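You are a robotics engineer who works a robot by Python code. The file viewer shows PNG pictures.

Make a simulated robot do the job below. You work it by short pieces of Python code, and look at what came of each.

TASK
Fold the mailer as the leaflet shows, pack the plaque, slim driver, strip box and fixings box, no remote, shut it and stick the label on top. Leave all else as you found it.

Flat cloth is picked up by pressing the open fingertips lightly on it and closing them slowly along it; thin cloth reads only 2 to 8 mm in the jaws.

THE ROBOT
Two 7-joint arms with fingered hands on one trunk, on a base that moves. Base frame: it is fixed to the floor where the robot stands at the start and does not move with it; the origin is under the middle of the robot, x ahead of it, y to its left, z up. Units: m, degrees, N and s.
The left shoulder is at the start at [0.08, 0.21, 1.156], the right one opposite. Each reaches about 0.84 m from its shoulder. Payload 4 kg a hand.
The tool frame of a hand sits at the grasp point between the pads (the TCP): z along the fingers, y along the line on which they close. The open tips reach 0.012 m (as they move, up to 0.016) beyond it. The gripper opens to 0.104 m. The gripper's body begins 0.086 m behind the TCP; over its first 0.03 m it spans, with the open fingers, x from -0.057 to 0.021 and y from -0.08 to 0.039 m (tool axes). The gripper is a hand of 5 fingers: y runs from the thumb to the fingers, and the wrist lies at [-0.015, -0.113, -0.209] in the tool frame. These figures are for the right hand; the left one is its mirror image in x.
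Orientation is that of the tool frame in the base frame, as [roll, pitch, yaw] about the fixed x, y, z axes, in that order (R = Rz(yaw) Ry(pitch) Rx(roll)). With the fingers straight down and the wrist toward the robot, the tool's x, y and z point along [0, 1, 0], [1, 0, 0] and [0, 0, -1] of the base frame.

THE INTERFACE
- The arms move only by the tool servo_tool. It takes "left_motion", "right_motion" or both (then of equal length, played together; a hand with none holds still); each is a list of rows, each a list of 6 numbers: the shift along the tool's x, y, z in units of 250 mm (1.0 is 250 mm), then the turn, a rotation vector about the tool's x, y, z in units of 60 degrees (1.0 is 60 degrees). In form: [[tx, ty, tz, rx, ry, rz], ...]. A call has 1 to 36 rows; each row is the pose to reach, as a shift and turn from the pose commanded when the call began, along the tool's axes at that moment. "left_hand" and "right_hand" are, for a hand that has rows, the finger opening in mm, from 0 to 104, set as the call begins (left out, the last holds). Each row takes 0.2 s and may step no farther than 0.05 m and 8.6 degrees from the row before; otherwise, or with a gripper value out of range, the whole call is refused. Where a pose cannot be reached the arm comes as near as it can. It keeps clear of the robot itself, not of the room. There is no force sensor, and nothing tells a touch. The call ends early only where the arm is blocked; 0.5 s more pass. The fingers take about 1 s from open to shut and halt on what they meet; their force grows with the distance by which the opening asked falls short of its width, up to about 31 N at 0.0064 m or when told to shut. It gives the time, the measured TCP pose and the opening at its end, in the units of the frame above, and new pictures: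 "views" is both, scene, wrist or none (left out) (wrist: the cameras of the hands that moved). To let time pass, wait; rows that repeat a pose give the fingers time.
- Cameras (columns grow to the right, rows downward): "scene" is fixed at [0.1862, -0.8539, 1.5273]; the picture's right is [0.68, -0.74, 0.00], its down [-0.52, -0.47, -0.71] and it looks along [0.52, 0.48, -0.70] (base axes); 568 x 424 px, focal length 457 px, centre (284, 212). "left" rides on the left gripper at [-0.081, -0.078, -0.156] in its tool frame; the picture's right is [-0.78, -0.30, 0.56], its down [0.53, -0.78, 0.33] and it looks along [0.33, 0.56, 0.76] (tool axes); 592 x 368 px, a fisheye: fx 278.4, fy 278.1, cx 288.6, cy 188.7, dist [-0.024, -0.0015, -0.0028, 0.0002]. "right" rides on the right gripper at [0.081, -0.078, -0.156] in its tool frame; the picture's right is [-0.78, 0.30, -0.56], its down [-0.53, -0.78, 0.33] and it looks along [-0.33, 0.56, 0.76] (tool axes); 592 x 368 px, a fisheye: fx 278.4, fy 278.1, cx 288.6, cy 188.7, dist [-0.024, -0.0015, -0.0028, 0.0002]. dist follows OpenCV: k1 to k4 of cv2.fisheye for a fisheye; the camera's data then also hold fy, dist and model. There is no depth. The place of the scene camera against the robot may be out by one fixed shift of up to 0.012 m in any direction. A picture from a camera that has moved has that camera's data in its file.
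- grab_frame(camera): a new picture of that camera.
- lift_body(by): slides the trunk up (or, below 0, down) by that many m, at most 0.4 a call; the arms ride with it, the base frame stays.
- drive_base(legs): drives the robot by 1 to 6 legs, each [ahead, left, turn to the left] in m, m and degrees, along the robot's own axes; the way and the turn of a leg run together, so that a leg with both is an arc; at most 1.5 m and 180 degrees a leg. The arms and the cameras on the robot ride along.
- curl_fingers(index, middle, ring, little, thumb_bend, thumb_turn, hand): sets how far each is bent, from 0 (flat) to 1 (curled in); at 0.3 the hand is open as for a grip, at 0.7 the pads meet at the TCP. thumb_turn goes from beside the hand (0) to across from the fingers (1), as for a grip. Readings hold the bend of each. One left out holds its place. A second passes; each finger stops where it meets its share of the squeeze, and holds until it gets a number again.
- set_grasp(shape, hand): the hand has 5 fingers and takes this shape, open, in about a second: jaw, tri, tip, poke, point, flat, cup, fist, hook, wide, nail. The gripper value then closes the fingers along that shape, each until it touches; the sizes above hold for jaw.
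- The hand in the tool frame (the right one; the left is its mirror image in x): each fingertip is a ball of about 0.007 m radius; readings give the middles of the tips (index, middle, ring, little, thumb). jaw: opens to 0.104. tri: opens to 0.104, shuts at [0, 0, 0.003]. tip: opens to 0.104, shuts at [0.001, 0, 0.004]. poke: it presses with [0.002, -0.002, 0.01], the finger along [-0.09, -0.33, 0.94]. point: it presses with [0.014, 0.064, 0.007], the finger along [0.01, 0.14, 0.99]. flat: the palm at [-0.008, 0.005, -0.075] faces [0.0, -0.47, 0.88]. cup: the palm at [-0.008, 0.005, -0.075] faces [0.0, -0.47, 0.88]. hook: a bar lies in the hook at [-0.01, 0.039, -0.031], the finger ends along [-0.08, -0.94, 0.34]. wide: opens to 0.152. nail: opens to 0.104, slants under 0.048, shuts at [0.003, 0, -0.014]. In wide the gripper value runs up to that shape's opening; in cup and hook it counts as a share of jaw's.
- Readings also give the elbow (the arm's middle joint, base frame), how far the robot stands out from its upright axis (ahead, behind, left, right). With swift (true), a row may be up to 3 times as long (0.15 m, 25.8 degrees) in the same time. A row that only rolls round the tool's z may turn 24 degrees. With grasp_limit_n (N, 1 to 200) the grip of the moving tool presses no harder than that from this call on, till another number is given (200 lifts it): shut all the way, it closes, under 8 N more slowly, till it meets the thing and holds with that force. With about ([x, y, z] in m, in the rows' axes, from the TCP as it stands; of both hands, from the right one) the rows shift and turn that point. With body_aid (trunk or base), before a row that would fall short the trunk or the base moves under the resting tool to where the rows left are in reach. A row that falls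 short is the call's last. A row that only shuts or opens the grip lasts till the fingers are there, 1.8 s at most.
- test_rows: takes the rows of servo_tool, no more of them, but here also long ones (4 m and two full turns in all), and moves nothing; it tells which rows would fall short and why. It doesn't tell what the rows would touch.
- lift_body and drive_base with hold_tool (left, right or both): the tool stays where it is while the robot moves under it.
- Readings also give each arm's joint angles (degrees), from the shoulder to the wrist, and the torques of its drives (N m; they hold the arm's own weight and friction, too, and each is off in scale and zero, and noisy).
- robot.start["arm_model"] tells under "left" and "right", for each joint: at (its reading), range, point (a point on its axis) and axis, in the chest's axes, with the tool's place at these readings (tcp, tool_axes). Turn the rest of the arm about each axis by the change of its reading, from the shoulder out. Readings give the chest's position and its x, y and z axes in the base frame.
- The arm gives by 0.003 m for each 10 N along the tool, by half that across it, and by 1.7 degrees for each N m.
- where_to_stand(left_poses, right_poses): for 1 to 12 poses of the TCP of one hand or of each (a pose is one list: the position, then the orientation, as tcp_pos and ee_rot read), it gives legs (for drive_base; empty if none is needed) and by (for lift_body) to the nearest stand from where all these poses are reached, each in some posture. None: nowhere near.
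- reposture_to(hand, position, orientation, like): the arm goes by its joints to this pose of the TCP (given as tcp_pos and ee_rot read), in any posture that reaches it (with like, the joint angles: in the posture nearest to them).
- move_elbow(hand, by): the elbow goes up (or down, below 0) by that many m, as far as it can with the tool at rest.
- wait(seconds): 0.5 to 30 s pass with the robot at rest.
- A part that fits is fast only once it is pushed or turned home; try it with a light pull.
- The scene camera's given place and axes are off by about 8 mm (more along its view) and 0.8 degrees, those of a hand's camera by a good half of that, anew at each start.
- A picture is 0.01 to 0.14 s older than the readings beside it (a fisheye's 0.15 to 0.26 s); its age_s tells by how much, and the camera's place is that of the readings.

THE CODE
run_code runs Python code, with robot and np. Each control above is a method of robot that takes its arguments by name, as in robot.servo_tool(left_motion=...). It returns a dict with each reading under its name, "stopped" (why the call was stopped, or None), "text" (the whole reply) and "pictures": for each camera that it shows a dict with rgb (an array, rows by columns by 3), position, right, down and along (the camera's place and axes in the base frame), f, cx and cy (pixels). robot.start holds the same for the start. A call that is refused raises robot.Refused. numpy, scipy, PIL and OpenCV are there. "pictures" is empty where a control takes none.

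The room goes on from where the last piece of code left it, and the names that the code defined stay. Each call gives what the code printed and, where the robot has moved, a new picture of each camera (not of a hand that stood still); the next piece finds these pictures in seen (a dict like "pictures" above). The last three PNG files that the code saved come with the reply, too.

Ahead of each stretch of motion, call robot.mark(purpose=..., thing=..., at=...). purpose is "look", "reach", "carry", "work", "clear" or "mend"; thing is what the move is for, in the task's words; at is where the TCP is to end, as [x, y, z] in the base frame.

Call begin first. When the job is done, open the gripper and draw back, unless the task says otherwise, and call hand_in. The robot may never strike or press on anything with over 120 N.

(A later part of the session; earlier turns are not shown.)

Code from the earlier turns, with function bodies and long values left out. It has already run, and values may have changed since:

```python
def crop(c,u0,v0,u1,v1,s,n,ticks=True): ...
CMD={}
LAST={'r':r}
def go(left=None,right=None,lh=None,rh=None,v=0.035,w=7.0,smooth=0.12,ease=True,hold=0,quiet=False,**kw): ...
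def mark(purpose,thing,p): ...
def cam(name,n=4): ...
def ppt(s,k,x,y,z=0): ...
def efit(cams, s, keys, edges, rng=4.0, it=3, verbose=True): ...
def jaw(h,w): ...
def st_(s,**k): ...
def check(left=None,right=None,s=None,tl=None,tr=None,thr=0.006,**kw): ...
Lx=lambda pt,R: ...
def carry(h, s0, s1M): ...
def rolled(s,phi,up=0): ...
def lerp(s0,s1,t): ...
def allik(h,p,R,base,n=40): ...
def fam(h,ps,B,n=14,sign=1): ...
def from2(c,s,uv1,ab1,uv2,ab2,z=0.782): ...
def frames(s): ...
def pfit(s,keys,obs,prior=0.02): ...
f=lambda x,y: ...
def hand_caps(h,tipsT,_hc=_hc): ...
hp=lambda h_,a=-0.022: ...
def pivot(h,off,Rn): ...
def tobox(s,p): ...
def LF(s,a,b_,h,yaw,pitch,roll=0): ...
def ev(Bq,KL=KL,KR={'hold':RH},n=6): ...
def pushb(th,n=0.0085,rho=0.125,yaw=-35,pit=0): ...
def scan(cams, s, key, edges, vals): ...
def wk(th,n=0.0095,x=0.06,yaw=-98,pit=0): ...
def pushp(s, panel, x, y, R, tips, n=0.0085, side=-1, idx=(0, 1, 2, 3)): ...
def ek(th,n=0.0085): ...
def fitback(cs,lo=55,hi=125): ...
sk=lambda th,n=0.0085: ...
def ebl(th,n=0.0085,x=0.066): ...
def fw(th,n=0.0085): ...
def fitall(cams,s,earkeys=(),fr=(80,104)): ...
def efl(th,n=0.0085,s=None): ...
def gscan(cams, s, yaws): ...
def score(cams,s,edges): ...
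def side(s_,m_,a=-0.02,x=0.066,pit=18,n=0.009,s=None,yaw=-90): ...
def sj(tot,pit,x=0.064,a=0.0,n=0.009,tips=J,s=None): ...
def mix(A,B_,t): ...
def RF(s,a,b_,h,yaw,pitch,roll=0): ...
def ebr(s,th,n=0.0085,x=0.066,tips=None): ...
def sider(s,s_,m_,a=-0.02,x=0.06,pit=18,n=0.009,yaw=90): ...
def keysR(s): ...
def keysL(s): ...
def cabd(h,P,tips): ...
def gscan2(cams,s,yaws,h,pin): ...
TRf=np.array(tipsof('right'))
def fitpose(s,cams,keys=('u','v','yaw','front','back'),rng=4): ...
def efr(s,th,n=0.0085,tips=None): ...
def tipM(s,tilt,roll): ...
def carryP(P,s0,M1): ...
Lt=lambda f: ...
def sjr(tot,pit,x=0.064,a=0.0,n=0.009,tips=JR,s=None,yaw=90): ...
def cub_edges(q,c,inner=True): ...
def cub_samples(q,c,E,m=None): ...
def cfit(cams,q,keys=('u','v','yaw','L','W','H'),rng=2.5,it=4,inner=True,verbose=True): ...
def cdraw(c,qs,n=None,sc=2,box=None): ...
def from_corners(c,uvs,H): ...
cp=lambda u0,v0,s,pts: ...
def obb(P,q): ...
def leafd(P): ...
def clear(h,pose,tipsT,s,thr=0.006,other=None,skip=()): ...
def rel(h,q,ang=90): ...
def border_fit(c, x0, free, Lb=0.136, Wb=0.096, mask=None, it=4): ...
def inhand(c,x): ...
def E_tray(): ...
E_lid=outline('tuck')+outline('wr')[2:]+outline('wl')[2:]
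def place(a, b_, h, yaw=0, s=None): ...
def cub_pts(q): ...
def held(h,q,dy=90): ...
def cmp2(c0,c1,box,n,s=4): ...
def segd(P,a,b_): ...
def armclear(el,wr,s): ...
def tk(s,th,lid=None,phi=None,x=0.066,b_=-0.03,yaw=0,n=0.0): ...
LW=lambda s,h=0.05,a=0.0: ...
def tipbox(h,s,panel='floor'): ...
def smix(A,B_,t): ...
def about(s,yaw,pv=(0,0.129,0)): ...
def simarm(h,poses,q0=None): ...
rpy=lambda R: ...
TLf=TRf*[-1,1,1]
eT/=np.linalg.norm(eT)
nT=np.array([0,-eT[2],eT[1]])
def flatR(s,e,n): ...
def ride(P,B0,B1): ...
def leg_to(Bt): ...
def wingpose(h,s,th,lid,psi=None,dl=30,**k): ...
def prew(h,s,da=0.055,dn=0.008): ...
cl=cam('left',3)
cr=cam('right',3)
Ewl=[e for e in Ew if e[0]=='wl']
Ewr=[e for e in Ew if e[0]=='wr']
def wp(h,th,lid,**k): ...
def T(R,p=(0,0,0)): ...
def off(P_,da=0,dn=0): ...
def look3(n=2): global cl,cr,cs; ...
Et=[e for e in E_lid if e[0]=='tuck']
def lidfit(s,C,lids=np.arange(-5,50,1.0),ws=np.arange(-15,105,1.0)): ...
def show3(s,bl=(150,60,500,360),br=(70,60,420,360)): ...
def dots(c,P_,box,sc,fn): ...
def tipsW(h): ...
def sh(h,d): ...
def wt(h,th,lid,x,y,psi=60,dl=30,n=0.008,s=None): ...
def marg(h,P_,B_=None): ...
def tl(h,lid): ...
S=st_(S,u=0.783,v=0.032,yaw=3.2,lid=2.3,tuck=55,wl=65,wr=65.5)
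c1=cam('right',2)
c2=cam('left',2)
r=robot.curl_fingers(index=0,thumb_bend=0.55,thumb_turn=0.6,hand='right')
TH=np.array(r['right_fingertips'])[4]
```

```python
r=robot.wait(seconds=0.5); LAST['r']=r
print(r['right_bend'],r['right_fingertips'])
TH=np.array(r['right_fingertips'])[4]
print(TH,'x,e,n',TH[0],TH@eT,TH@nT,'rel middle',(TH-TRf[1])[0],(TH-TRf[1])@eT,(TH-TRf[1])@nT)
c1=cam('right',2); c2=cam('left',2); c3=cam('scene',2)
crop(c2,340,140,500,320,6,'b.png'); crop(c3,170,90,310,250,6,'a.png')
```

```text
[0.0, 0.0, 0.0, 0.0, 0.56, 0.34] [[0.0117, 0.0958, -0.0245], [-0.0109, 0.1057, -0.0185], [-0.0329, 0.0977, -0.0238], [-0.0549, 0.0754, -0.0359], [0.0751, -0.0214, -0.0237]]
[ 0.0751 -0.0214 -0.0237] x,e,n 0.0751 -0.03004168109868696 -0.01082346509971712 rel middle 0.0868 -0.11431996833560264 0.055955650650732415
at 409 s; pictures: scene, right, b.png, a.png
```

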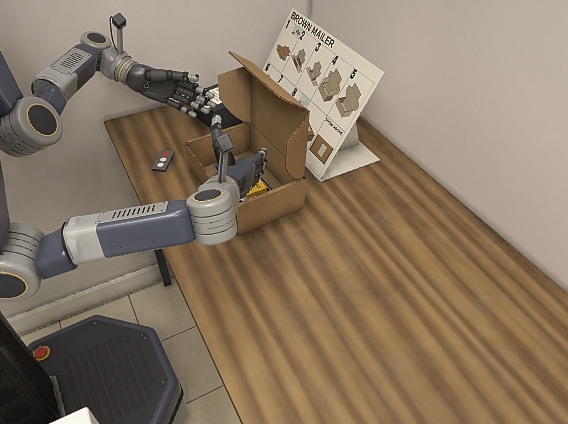

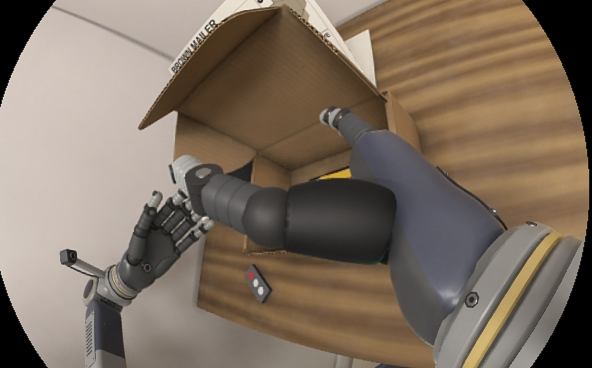

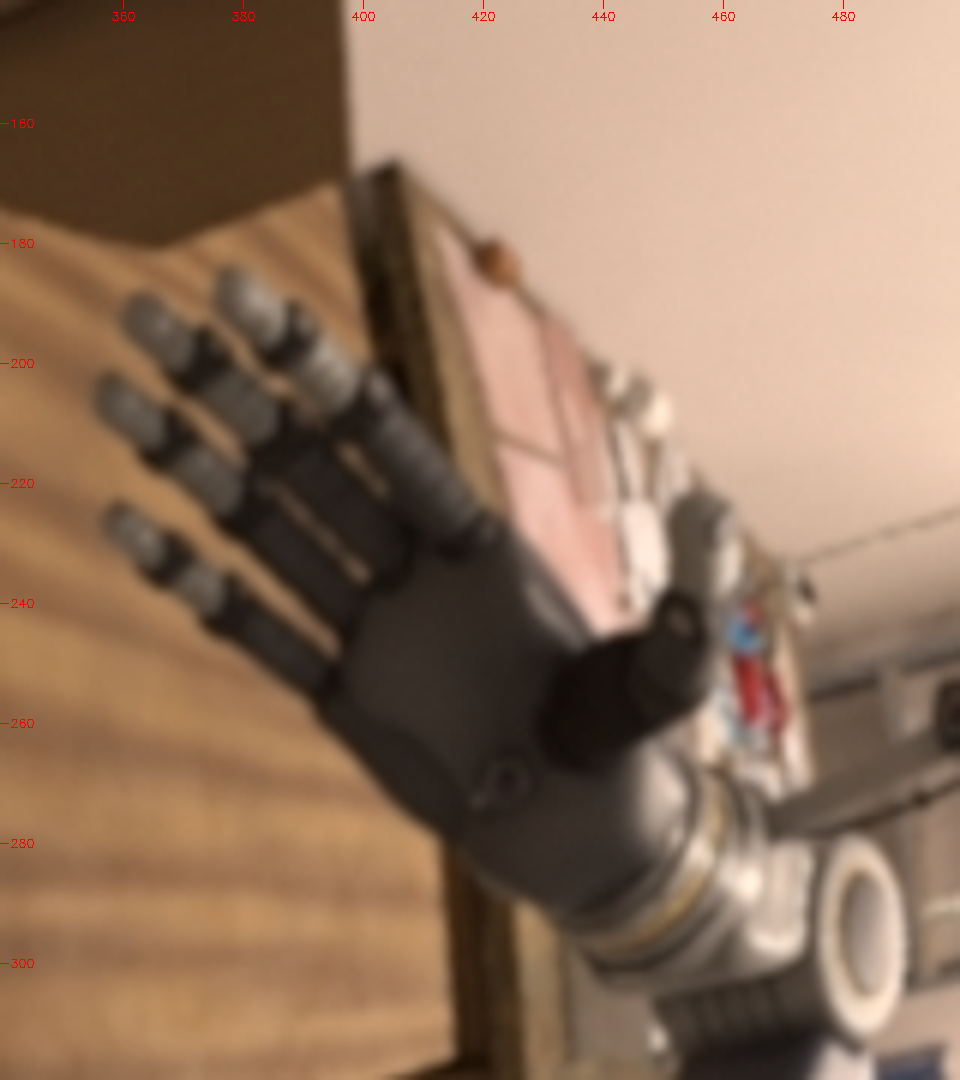

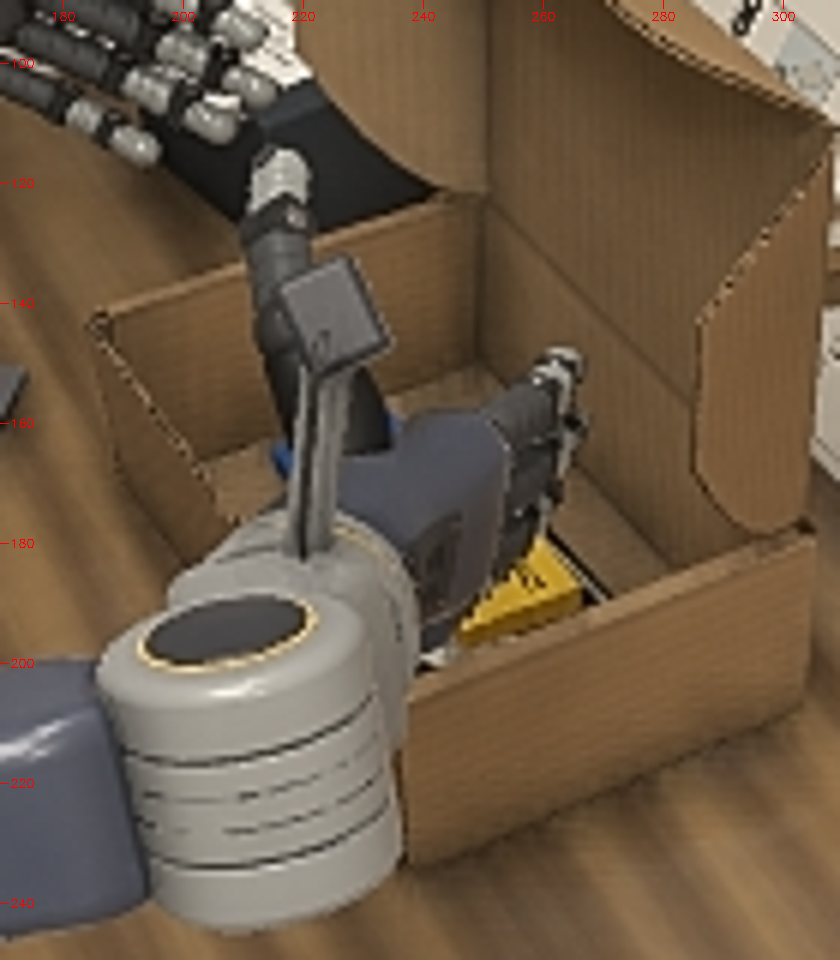

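```python
from scipy.spatial.transform import Rotation as Rot
def cgrip(s,th,x,y,xt,bt,phi,nt=0.007,nf=0.0085,fi=0):
    # right jaw: thumb on the right wing, finger fi on the tuck flap (xt>0) or the lid's back (xt<0)
    s2=st_(s,wr=th); pT=ppt(s2,'wr',x,y,-nt)
    pF=ppt(s2,'tuck',xt,bt,-nf) if xt>=0 else ppt(s2,'lid',0.1695+xt,bt,-nf)
    d=pF-pT; L_=np.linalg.norm(d); ws=np.arange(20,104.1,0.5); Ls=[np.linalg.norm(np.array(jaw('right',w_))[fi]-np.array(jaw('right',w_))[4]) for w_ in ws]
    w_=float(np.interp(L_,Ls,ws)); J=np.array(jaw('right',w_)); c=J[fi]-J[4]; c/=np.linalg.norm(c)
    eb=frames(s)['floor'][:3,1]; yy=d/L_; z0=eb-yy*(eb@yy); z0/=np.linalg.norm(z0); z=Rot.from_rotvec(-yy*np.radians(phi)).apply(z0)
    zt=np.array([0,0,1.0]); zt-=c*(c@zt); zt/=np.linalg.norm(zt)
    R=np.c_[np.cross(yy,z),yy,z]@np.c_[np.cross(c,zt),c,zt].T
    return (pT-R@J[4],R),w_,J
for x,y,xt,bt in ((0.052,0.122,0.02,-0.098),(0.058,0.128,0.014,-0.10)):
  for phi in (0,15,30,45):
    out=[]
    for lid in (2.3,25,50):
        s2=st_(S,lid=lid,wl=99,wr=99,tuck=55); P_,w_,J=cgrip(s2,99,x,y,xt,bt,phi)
        wr_=tobox(S,P_[0]+P_[1]@np.array([-0.015,-0.113,-0.209]))
        out.append((lid,np.round(wr_,2).tolist(),marg('right',P_)))
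        if lid==2.3: print(x,y,xt,phi,'w',round(w_),clear('right',P_,J,frames(s2),0.008))
    print('    ',out,clear('right',P_,J,frames(s2),0.008))
```

```text
0.052 0.122 0.02 0 w 66 {'t1-lid': 0, 't2-lid': 8, 't0-tuck': -1, 't1-tuck': -1, 'tt-wr': -3}
     [(2.3, [0.04, -0.34, 0.19], None), (25, [0.0, -0.34, 0.17], None), (50, [-0.02, -0.34, 0.12], None)] {'t1-lid': 0, 't2-lid': 8, 't0-tuck': -1, 't1-tuck': -1, 'tt-wr': -4}
0.052 0.122 0.02 15 w 66 {'t1-lid': 1, 't2-lid': 7, 't0-tuck': -1, 't1-tuck': 0, 't2-tuck': 8, 'tt-wr': -3}
     [(2.3, [-0.01, -0.34, 0.22], 25), (25, [-0.05, -0.34, 0.17], 25), (50, [-0.07, -0.34, 0.1], 3)] {'t1-lid': 1, 't2-lid': 7, 't0-tuck': -1, 't1-tuck': 0, 't2-tuck': 8, 'tt-wr': -4}
0.052 0.122 0.02 30 w 66 {'t1-lid': 3, 't2-lid': 7, 't0-tuck': -1, 't1-tuck': 1, 't2-tuck': 7, 'tt-wr': -3}
     [(2.3, [-0.05, -0.32, 0.24], 49), (25, [-0.1, -0.32, 0.18], 39), (50, [-0.12, -0.32, 0.09], 16)] {'t1-lid': 3, 't2-lid': 7, 't0-tuck': -1, 't1-tuck': 1, 't2-tuck': 7, 'tt-wr': -4}
0.052 0.122 0.02 45 w 66 {'t1-lid': 5, 't2-lid': 7, 't0-tuck': -1, 't1-tuck': 2, 't2-tuck': 7, 'tt-wr': -3}
     [(2.3, [-0.1, -0.29, 0.26], 60), (25, [-0.15, -0.29, 0.17], 46), (50, [-0.16, -0.29, 0.06], 21)] {'t1-lid': 5, 't2-lid': 7, 't0-tuck': -1, 't1-tuck': 2, 't2-tuck': 7, 'tt-wr': -4}
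0.058 0.128 0.014 0 w 64 {'t1-lid': -4, 't0-tuck': -1, 't1-tuck': -4, 'tt-wr': -3}
     [(2.3, [0.03, -0.34, 0.19], None), (25, [-0.01, -0.34, 0.16], None), (50, [-0.03, -0.34, 0.11], None)] {'t1-lid': -4, 't0-tuck': -1, 't1-tuck': -4, 'tt-wr': -3}
0.058 0.128 0.014 15 w 64 {'t1-lid': -3, 't0-tuck': -1, 't1-tuck': -3, 'tt-wr': -3}
     [(2.3, [-0.02, -0.34, 0.23], 32), (25, [-0.06, -0.34, 0.18], 30), (50, [-0.09, -0.34, 0.1], 10)] {'t1-lid': -3, 't0-tuck': -1, 't1-tuck': -3, 'tt-wr': -3}
0.058 0.128 0.014 30 w 64 {'t1-lid': -2, 't2-lid': 7, 't0-tuck': -1, 't1-tuck': -2, 't2-tuck': 7, 'tt-wr': -3}
     [(2.3, [-0.06, -0.32, 0.26], 55), (25, [-0.11, -0.32, 0.19], 43), (50, [-0.14, -0.32, 0.1], 26)] {'t1-lid': -2, 't2-lid': 7, 't0-tuck': -1, 't1-tuck': -2, 't2-tuck': 7, 'tt-wr': -3}
0.058 0.128 0.014 45 w 64 {'t1-lid': 0, 't2-lid': 5, 't0-tuck': -1, 't1-tuck': -1, 't2-tuck': 7, 'tt-wr': -3}
     [(2.3, [-0.1, -0.29, 0.29], 69), (25, [-0.16, -0.29, 0.2], 52), (50, [-0.18, -0.29, 0.08], 34)] {'t1-lid': 0, 't2-lid': 5, 't0-tuck': -1, 't1-tuck': -1, 't2-tuck': 7, 'tt-wr': -4}
at 409 s; pictures: none, as the robot has not moved
```

```python
mark('mend','lid wings of the mailer',CMD['right'][0])
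r=robot.set_grasp(shape='jaw',hand='right'); LAST['r']=r
print(r['right_bend'],r['right_fingertips'],r['right_grip_width'])
Fb=frames(S)['floor'][:3,:3]
def shp(P_,d): return (P_[0]+Fb@np.array(d,float),P_[1])
def CG(lid,rel_=0,th=99,y=0.122):
    s2=st_(S,lid=lid-rel_,tuck=55); P_,w_,J=cgrip(s2,99,0.052,0.122,0.02,-0.098,33)
    return (ppt(st_(S,lid=lid,wr=th),'wr',0.052,y,-0.007)-P_[1]@J[4],P_[1])
J66=np.array(jaw('right',66))
Rp=[shp(CG(2.3,0,58,0.13),[-0.075,-0.035,0.0]),shp(CG(2.3,0,58,0.13),[-0.02,-0.012,0.002]),CG(2.3,0,62,0.129),CG(2.3,0,80,0.128),CG(2.3,0,98,0.127)]
def WLp(th,lid=2.3,n=0.004): return wt('left',th,lid,0.050,0.122,60 if th>60 else 58,np.interp(lid,[3,50],[25,20]),n)[0]
Lp=[shp(WLp(56,n=0.008),[-0.055,0.008,-0.012]),shp(WLp(56,n=0.008),[-0.018,0.006,-0.002]),WLp(60,n=0.008),WLp(80,n=0.005),WLp(96,n=0.002)]
check(Lp[:3],Rp[:3],S,tr=jaw('right',85),v=0.03,w=8)
for P_,th in zip(Rp[2:],(62,80,98)): print(clear('right',P_,J66,frames(st_(S,wr=th)),0.008))
for lid,rel_ in ((10,0),(25,0),(35,10),(43,18),(50,23),(54,25)):
    print(lid,clear('right',CG(lid,rel_),J66,frames(st_(S,lid=lid,wr=99,wl=99)),0.008),marg('right',CG(lid,rel_)),clear('left',WLp(96,lid,0.002),TLf,frames(st_(S,lid=lid,wr=99,wl=101)),0.008))
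```

```text
[0.31, 0.29, 0.27, 0.25, 0.32, 0.94] [[0.0065, 0.0572, 0.0026], [-0.0111, 0.0614, 0.0034], [-0.0277, 0.064, -0.0008], [-0.0448, 0.0604, -0.021], [0.0054, -0.0594, 0.0019]] 0.1007
left 14 {'t0-wl': (1, 11), 't1-wl': (-1, 11), 't2-wl': (6, 13)}
right 14 {'tt-wr': (-1, 13)}
14 rows: every row is in reach
left fingertips at the last pose, as now bent (base frame): [[0.843, -0.092, 1.019], [0.843, -0.093, 0.993], [0.832, -0.079, 0.977], [0.811, -0.055, 0.969], [0.824, -0.07, 1.063]]
right fingertips at the last pose, as now bent (base frame): [[0.81, -0.375, 1.078], [0.823, -0.387, 1.075], [0.832, -0.402, 1.073], [0.829, -0.429, 1.074], [0.741, -0.385, 0.986]]
{'tt-wr': -4}
{'t0-tuck': 5, 'tt-wr': -3}
{'t0-tuck': 3, 't1-tuck': 5, 'tt-wr': -3}
10 {'t1-lid': 4, 't2-lid': 7, 't0-tuck': -1, 't1-tuck': 1, 't2-tuck': 7, 'tt-wr': -3} 49 {'t0-wl': -3, 't1-wl': -3}
25 {'t1-lid': 4, 't2-lid': 7, 't0-tuck': -1, 't1-tuck': 1, 't2-tuck': 7, 'tt-wr': -3} 46 {'t0-wl': -4, 't1-wl': -3}
35 {'t0-lid': 2, 't1-lid': 2, 't0-tuck': -1, 't1-tuck': 2, 'tt-wr': -3} 48 {'t0-wl': -4, 't1-wl': -3}
43 {'t0-lid': -2, 't1-lid': 8, 't0-tuck': -2, 'tt-wr': -3} 46 {'t0-wl': -5, 't1-wl': -3}
50 {'t0-lid': 2, 't0-tuck': 3, 'tt-wr': -3} 41 {'t0-wl': -5, 't1-wl': -3}
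54 {'t0-lid': 3, 't0-tuck': 4, 'tt-wr': -3} 38 {'t3-fl': 7, 't0-wl': -5, 't1-wl': -3, 't3-sl': 2, 't3-ml': 3}
at 410 s; pictures: scene, right
```

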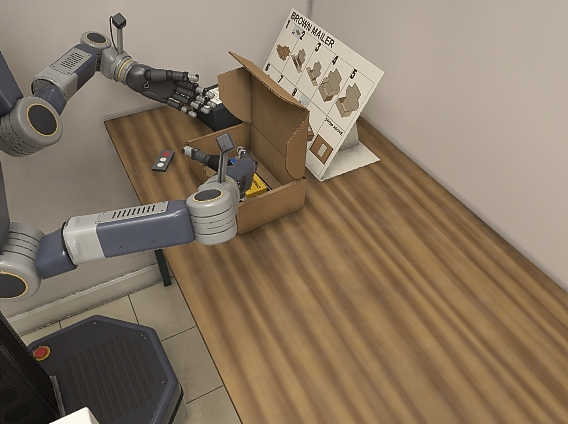

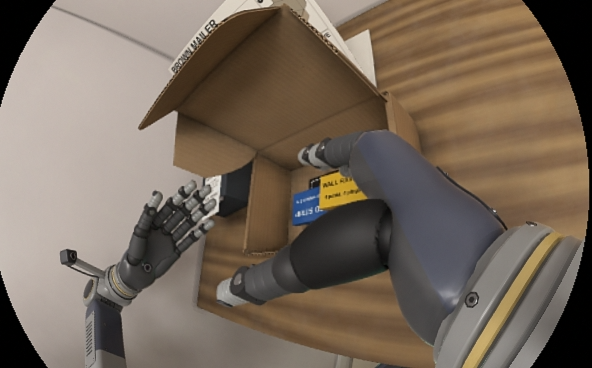

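```python
Lp=[shp(WLp(56,n=0.008),[-0.058,0.018,-0.010]),shp(WLp(56,n=0.008),[-0.02,0.013,-0.002]),WLp(60,n=0.008),WLp(80,n=0.005),WLp(96,n=0.002)]
check(Lp[:2],Rp[:2],S,tr=jaw('right',75),v=0.03,w=8,thr=0.01)
mark('mend','lid wings of the mailer',Rp[-1][0])
r=go(left=Lp,right=Rp,rh=66,v=[0.03,0.025,0.012,0.012,0.01],w=8,views='both')
C=look3(); S2=lidfit(S,C); show3(S2,(100,20,450,320),(100,20,480,340))
print(tipbox('left',S2,'wl')); print(tipbox('right',S2,'wr')); print(tipbox('right',S2,'tuck'))
```

```text
left 13 {'t0-wl': (8, 11), 't1-wl': (6, 11)}
right 13 {'t2-wr': (8, 6), 'tt-wr': (6, 12)}
13 rows: every row is in reach
left fingertips at the last pose, as now bent (base frame): [[0.83, -0.072, 1.017], [0.83, -0.073, 0.991], [0.819, -0.06, 0.975], [0.798, -0.035, 0.967], [0.812, -0.05, 1.061]]
right fingertips at the last pose, as now bent (base frame): [[0.789, -0.385, 1.081], [0.802, -0.396, 1.078], [0.811, -0.412, 1.076], [0.808, -0.438, 1.077], [0.72, -0.394, 0.989]]
t 414.0 stopped: None
  left tcp [0.7246 0.1264 1.0385] err mm [1.1 0.4 0.7] rot [ 0.  -0.   0.5] w 0.0964 elb [0.39 0.14 1.03] q [-35.7, 24.1, 69.2, 92.9, 45.4, -96.1, 20.2] tq [-0.56, 6.94, -2.6, 3.29, 1.65, -0.06, -0.18]
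  right tcp [ 0.8494 -0.0812  1.03  ] err mm [-0.6 -2.5 -0.1] rot [-0.1  0.1 -0.1] w 0.0654 elb [ 0.44 -0.22  1.04] q [11.7, 27.6, 5.0, 58.4, 95.3, -69.4, -74.6] tq [-0.83, 10.12, -0.56, 6.01, 1.2, -0.41, 0.03]
lid [(2.0, 40.78), (3.0, 39.48), (-2.0, 25.21), (4.0, 24.75)] median 16.8
wl [(95.0, 32.33), (96.0, 32.33), (94.0, 31.77), (97.0, 31.23)] median 18.7
wr [(101.0, 31.47), (99.0, 31.46), (100.0, 30.77), (102.0, 30.74)] median 14.04
{'u': 0.7849, 'v': 0.0325, 'yaw': 3.3786, 'lid': 3.7544, 'tuck': 51.9388, 'wl': 96.0732, 'wr': 98.5854} n 674 med 0.57
[[ 0.0476 -0.15   -0.0018]
 [ 0.0458 -0.1239 -0.003 ]
 [ 0.0617 -0.109  -0.0134]
 [ 0.0863 -0.1012 -0.0329]
 [ 0.0685 -0.1954 -0.0205]]
[[ 0.0123  0.192   0.0197]
 [-0.0011  0.1864  0.0122]
 [-0.0144  0.1825  0.0014]
 [-0.0233  0.1825 -0.015 ]
 [ 0.0507  0.1272 -0.0104]]
[[ 0.0211 -0.1012 -0.012 ]
 [ 0.0081 -0.1106 -0.0151]
 [-0.0034 -0.1233 -0.0192]
 [-0.0084 -0.1409 -0.0231]
 [ 0.0146 -0.1252  0.0652]]
at 414 s; pictures: scene, right, left, a.png, b.png, c.png
```

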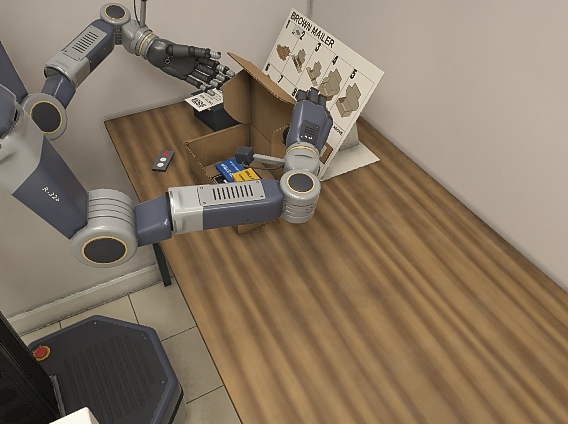

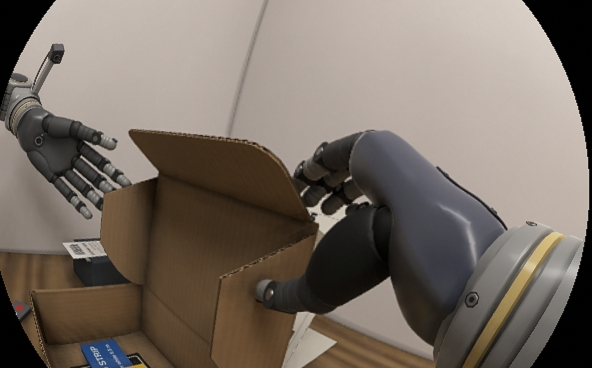

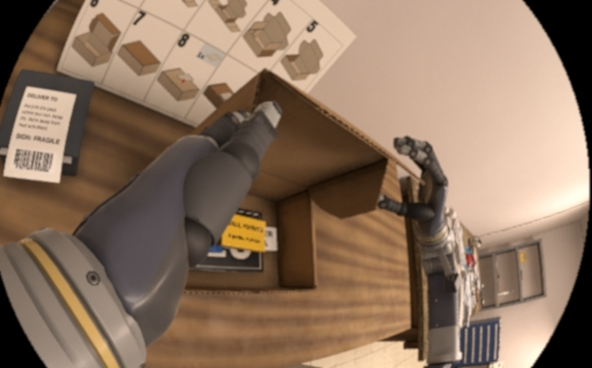

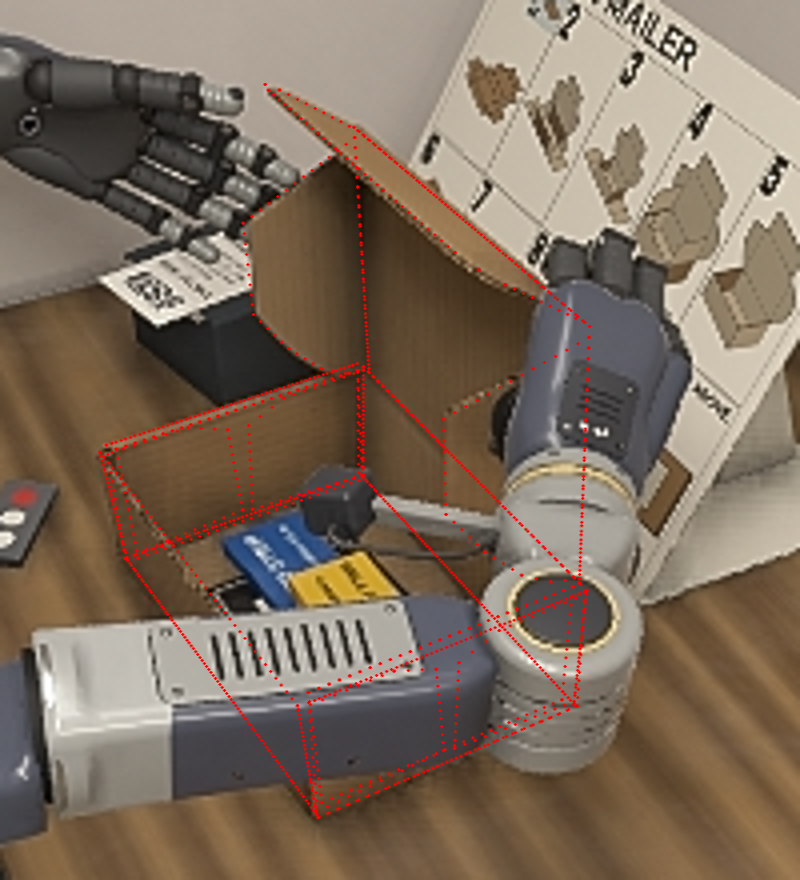

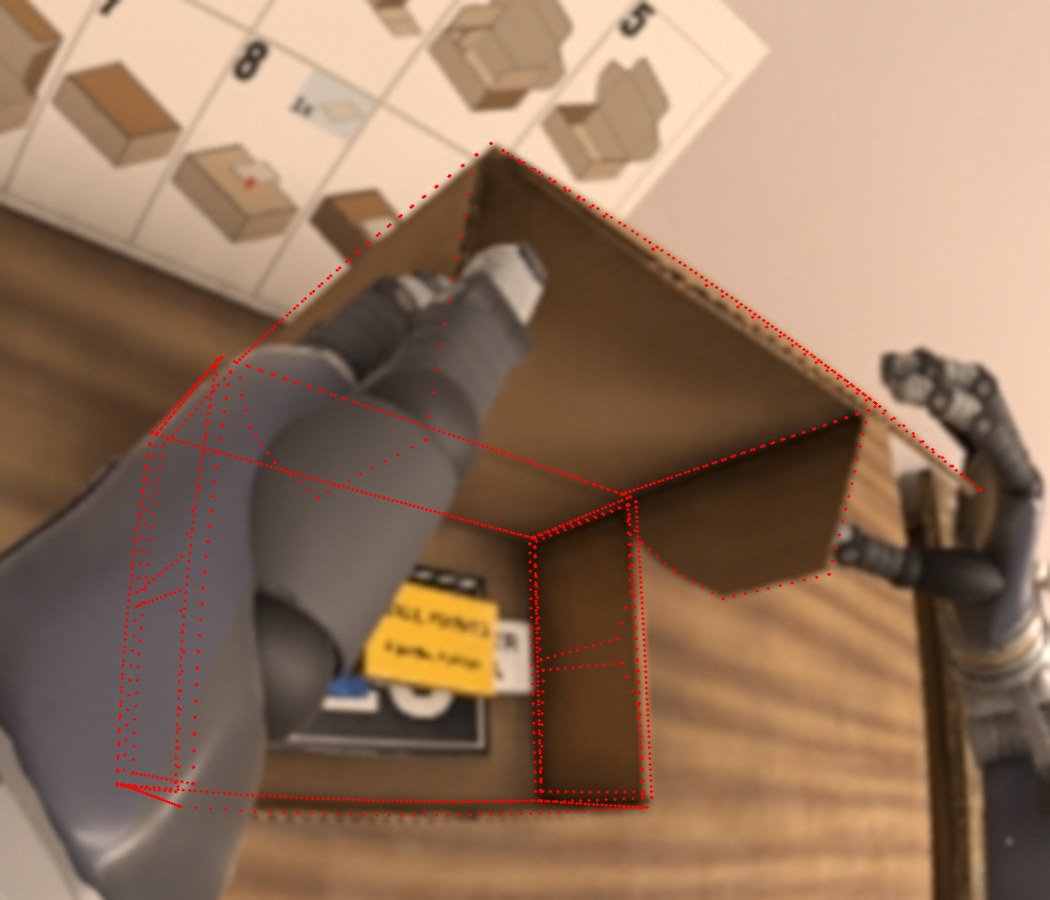

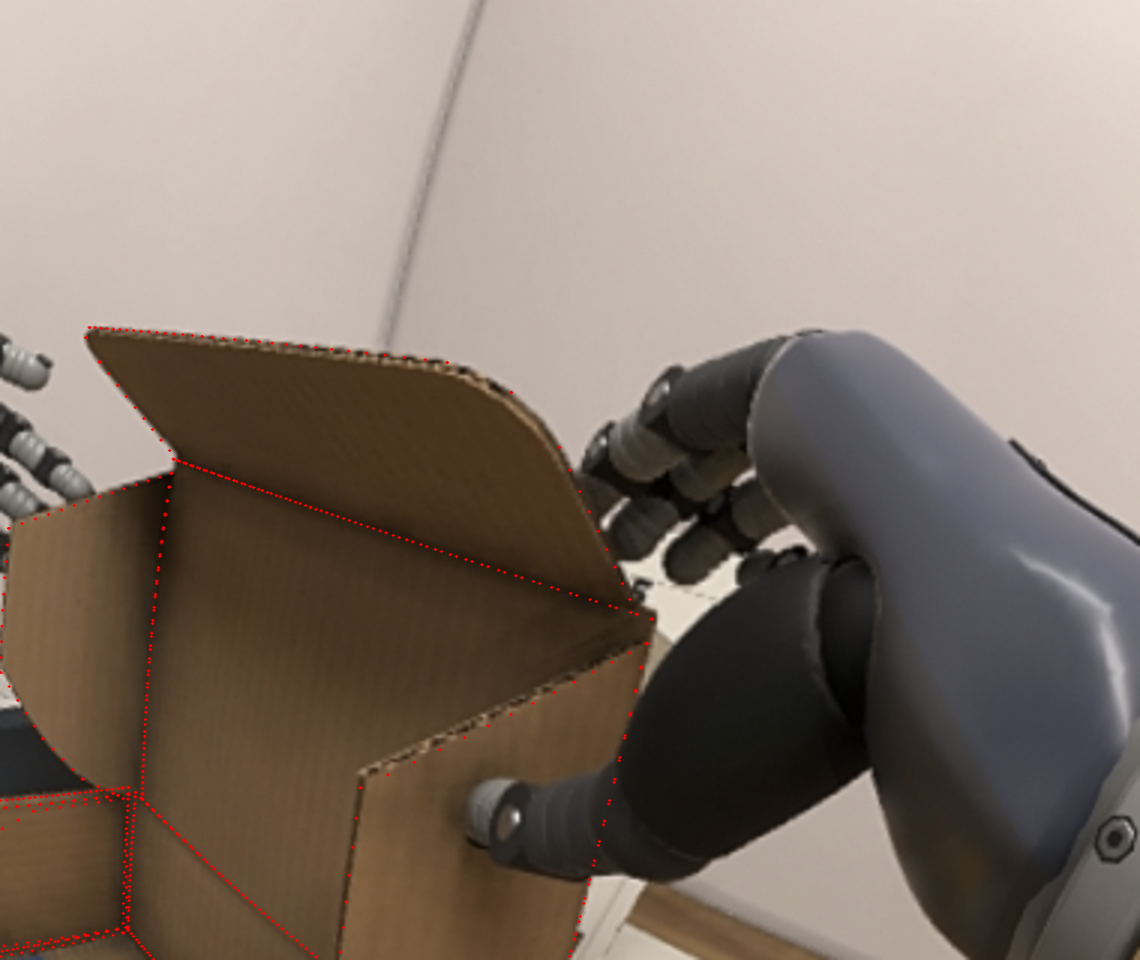

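```python
print([c_[3] for c_ in hand_caps('right',J66)])
for lid,rel_ in ((2.3,0),(26,0),(35,10),(50,23)):
    P_=CG(lid,rel_); print(lid,'cam',np.round(tobox(S,P_[0]+P_[1]@np.array([0.081,-0.078,-0.156])),3),'wrist',np.round(tobox(S,P_[0]+P_[1]@np.array([-0.015,-0.113,-0.209])),3))
Rp=[CG(3,0,99.5,0.121),CG(10,0,100,0.120),CG(18,0,100,0.120),CG(26,1,100,0.120)]
Lp=[WLp(96,l_,0.002) for l_ in (3,10,18,26)]
mark('work','lid of the mailer, wings into the box',Rp[-1][0])
r=go(left=Lp,right=Rp,v=[0.004,0.009,0.01,0.01],w=4,smooth=0.08,views='both')
C=look3(); S2=lidfit(S2,C); show3(S2,(100,20,450,320),(30,100,410,368))
print(tipbox('left',S2,'wl')); print(tipbox('right',S2,'wr')); print(tipbox('right',S2,'tuck'))
```

```text
['wrist', 'link', 'palm', 'palm', 'palm', 'cam', 'f0', 't0', 'f1', 't1', 'f2', 't2', 'f3', 't3', 'thumb', 'tt']
2.3 cam [-0.098 -0.214  0.286] wrist [-0.063 -0.317  0.248]
26 cam [-0.161 -0.214  0.193] wrist [-0.114 -0.317  0.172]
35 cam [-0.174 -0.214  0.18 ] wrist [-0.127 -0.317  0.158]
50 cam [-0.19  -0.214  0.143] wrist [-0.143 -0.317  0.123]
t 416.5 stopped: None
  left tcp [0.6776 0.1251 1.0067] err mm [0.6 0.8 2.2] rot [0.4 0.2 0.3] w 0.0964 elb [0.31 0.18 1.01] q [-55.7, 7.2, 81.9, 95.9, 61.4, -85.4, 18.9] tq [-0.89, 2.78, -1.32, 4.24, 1.72, 0.15, -0.18]
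  right tcp [ 0.7899 -0.0806  1.0015] err mm [-1.7 -0.4  3.5] rot [ 0.1 -0.8 -0.1] w 0.0474 elb [ 0.4  -0.21  1.02] q [9.9, 19.4, 10.2, 54.2, 109.5, -82.6, -108.0] tq [1.13, 6.35, -0.64, 2.96, -0.53, 0.54, 0.0]
lid [(30.0, 26.8), (31.0, 22.24), (33.0, 21.57), (46.0, 20.58)] median 11.91
wl [(57.0, 20.3), (58.0, 20.26), (39.0, 19.18), (56.0, 19.15)] median 16.03
wr [(-4.0, 19.18), (-3.0, 19.11), (-2.0, 18.72), (61.0, 18.6)] median 13.64
{'u': 0.785, 'v': 0.0337, 'yaw': 3.0829, 'lid': 28.9024, 'tuck': 57.8957, 'wl': 58.1109, 'wr': -1.1597} n 568 med 0.69
[[ 0.0286 -0.1499  0.0202]
 [ 0.0362 -0.1273  0.0255]
 [ 0.058  -0.1193  0.0291]
 [ 0.0902 -0.1224  0.0296]
 [ 0.039  -0.2016  0.0084]]
[[-0.0229  0.1856  0.0071]
 [-0.013   0.1794 -0.0067]
 [ 0.0009  0.1694 -0.0144]
 [ 0.0184  0.1701 -0.0212]
 [-0.0044  0.1386  0.0394]]
[[ 0.0149 -0.0998 -0.0096]
 [-0.0002 -0.1094 -0.0119]
 [-0.0123 -0.1231 -0.0076]
 [-0.0179 -0.1405 -0.012 ]
 [ 0.017  -0.1189  0.0471]]
at 417 s; pictures: scene, right, left, a.png, b.png, c.png
```

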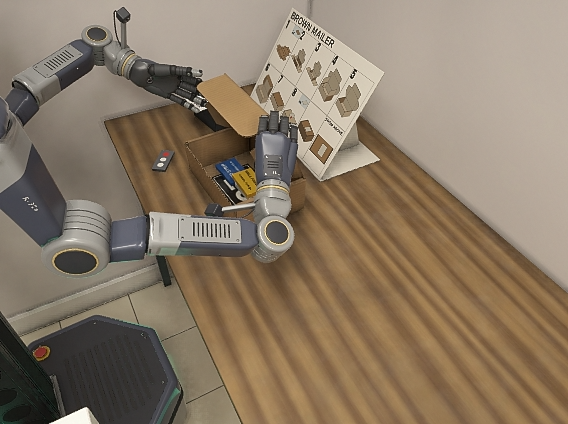

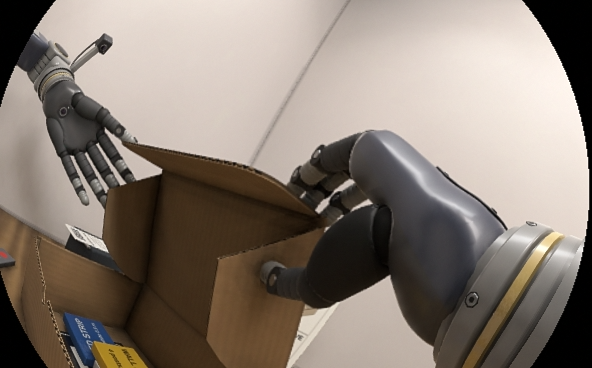

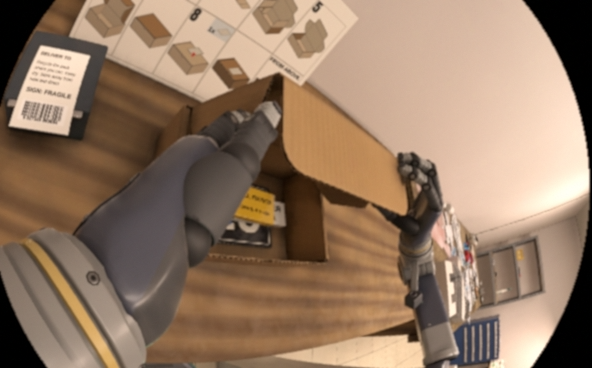

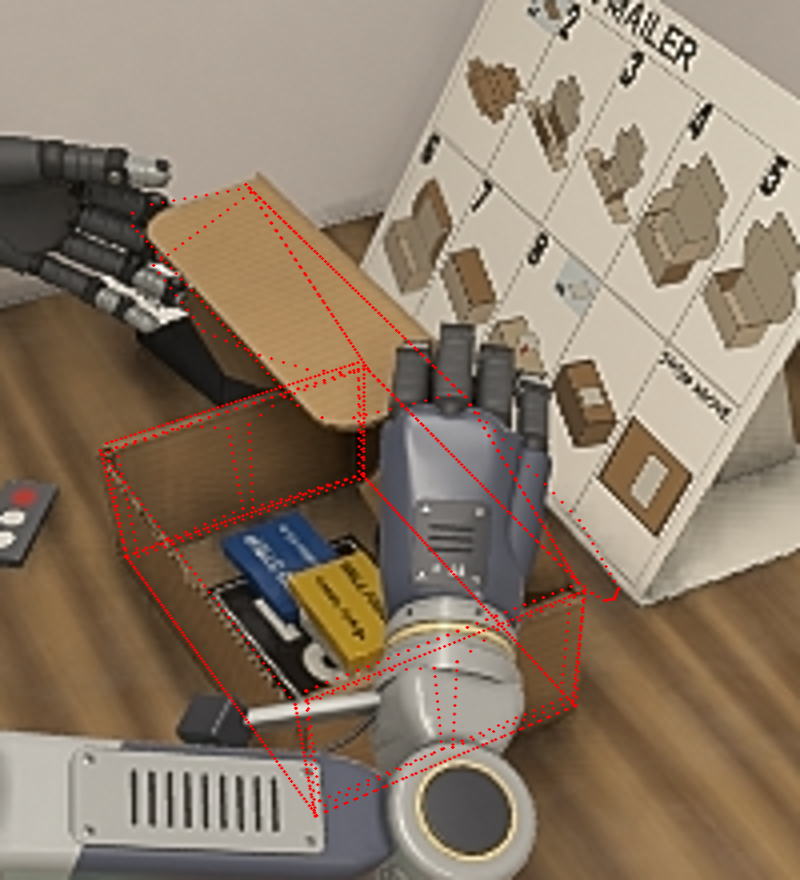

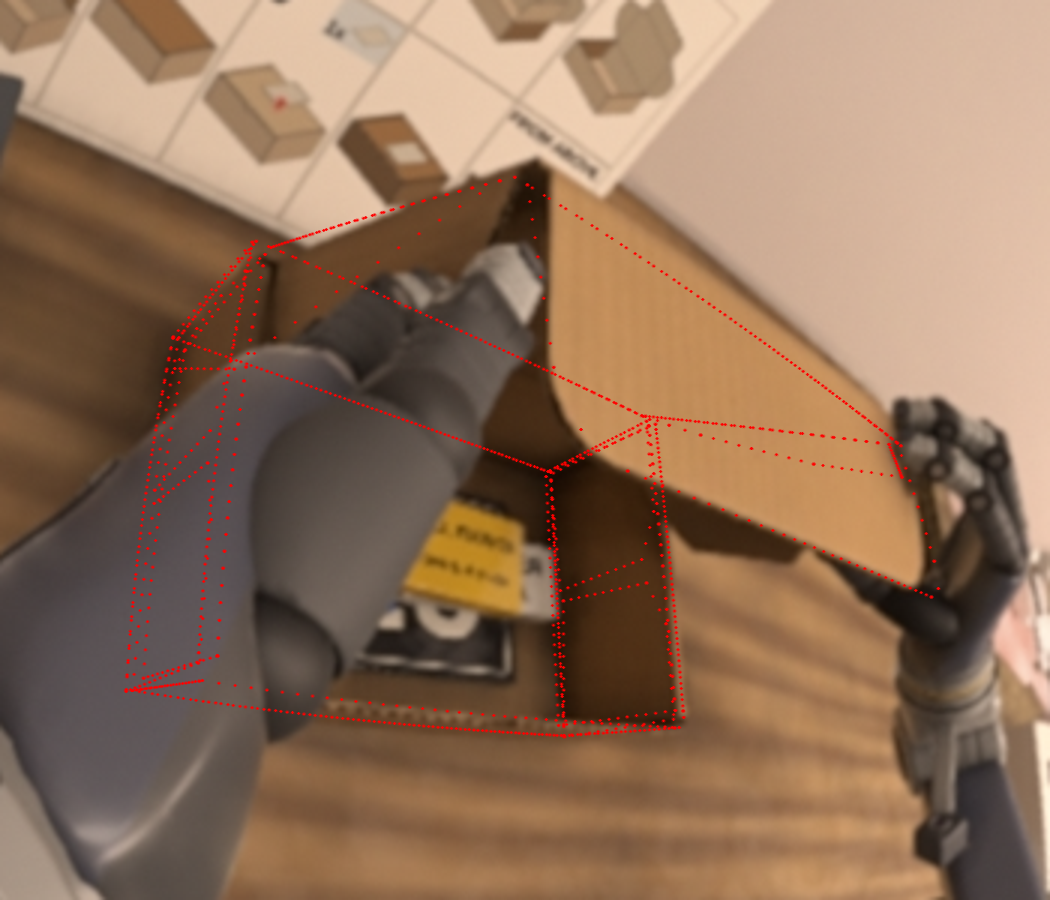

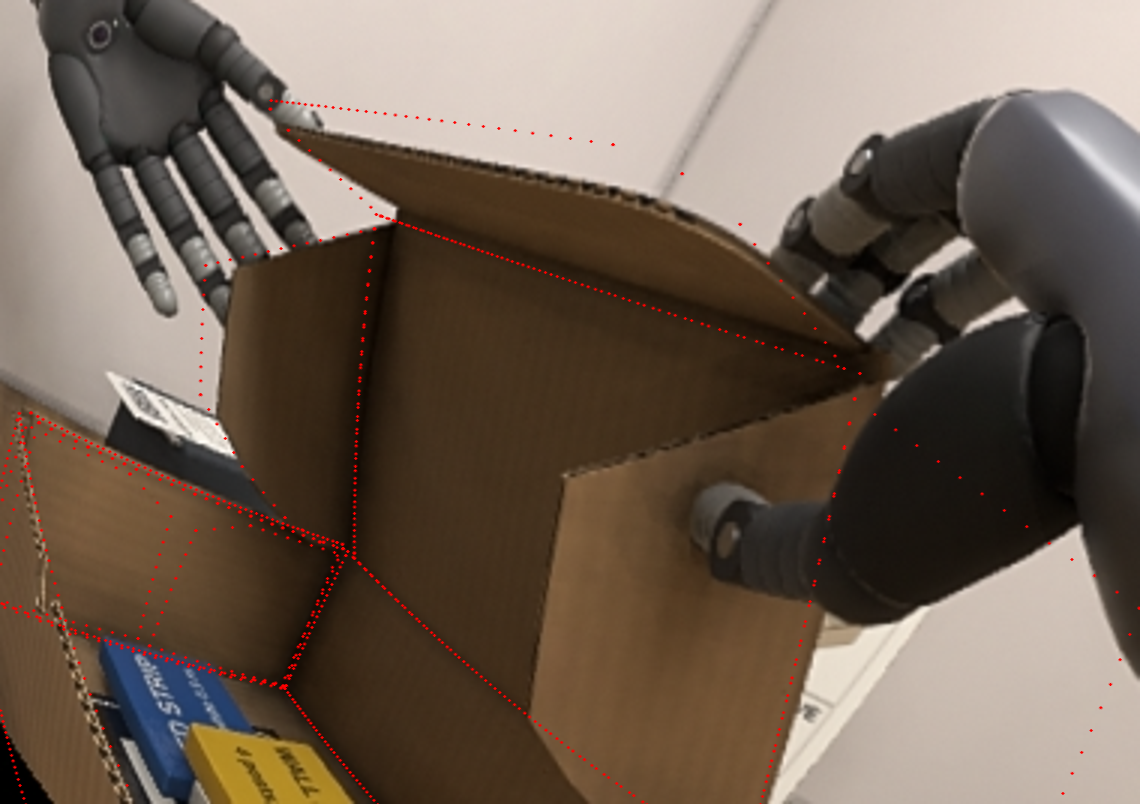

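```python
S3=st_(S,u=0.7845,v=0.033,lid=26,tuck=67,wl=97,wr=99)
Ecr=[('lid',(0.1695,-0.11),(0.1695,0.11)),('lid',(0.02,0.1225),(0.16,0.1225))]
S3['lid']=scan(C,S3,'lid',Ecr,np.arange(15,35,0.5)); S3['tuck']=scan(C,S3,'tuck',Et,np.arange(50,90,1.0))
S3['wl']=scan([cr],S3,'wl',Ewl,np.arange(80,115,1.0)); S3['wr']=scan([cr,cl],S3,'wr',Ewr,np.arange(80,115,1.0))
S3=efit(C,S3,['u','v','yaw','lid','tuck','wl','wr'],E_lid+Ecr+E_tray(),rng=3,it=3)
show3(S3,(100,20,450,320),(30,100,410,368))
print(r['right_bend'],r['right_fingertips']); print(tipbox('left',S3,'wl')); print(tipbox('right',S3,'wr')); print(tipbox('right',S3,'tuck'))
```

```text
lid [(24.5, 21.32), (25.5, 20.95), (26.0, 20.75), (25.0, 20.62)] median 10.25
tuck [(79.0, 29.96), (75.0, 29.91), (76.0, 29.79), (78.0, 29.75)] median 19.09
wl [(91.0, 11.0), (90.0, 10.99), (92.0, 10.62), (89.0, 10.52)] median 8.2
wr [(109.0, 16.21), (110.0, 15.78), (108.0, 14.87), (111.0, 14.78)] median 10.0
{'u': 0.7848, 'v': 0.0338, 'yaw': 3.0414, 'lid': 24.3662, 'tuck': 80.1183, 'wl': 93.1481, 'wr': 109.2966} n 733 med 0.7
[0.5, 0.49, 0.53, 0.55, 0.54, 1.0] [[0.0069, 0.0332, 0.0039], [-0.0111, 0.0347, 0.0036], [-0.0285, 0.0286, 0.0], [-0.0428, 0.0294, -0.0122], [0.0007, -0.0263, 0.0014]]
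[[ 0.0467 -0.1466 -0.0004]
 [ 0.0541 -0.1234 -0.0003]
 [ 0.0733 -0.1138 -0.0098]
 [ 0.1001 -0.1146 -0.0279]
 [ 0.0525 -0.1979 -0.0162]]
[[ 0.0282  0.1843  0.0141]
 [ 0.0114  0.1793  0.0098]
 [-0.0014  0.1699 -0.0003]
 [-0.0138  0.1712 -0.0144]
 [ 0.0484  0.135  -0.0133]]
[[ 0.0242 -0.0999 -0.0108]
 [ 0.0091 -0.1095 -0.0084]
 [-0.0012 -0.1232 -0.0006]
 [-0.0079 -0.1406 -0.0031]
 [ 0.0434 -0.1191  0.0426]]
at 417 s; pictures: a.png, b.png, c.png
```

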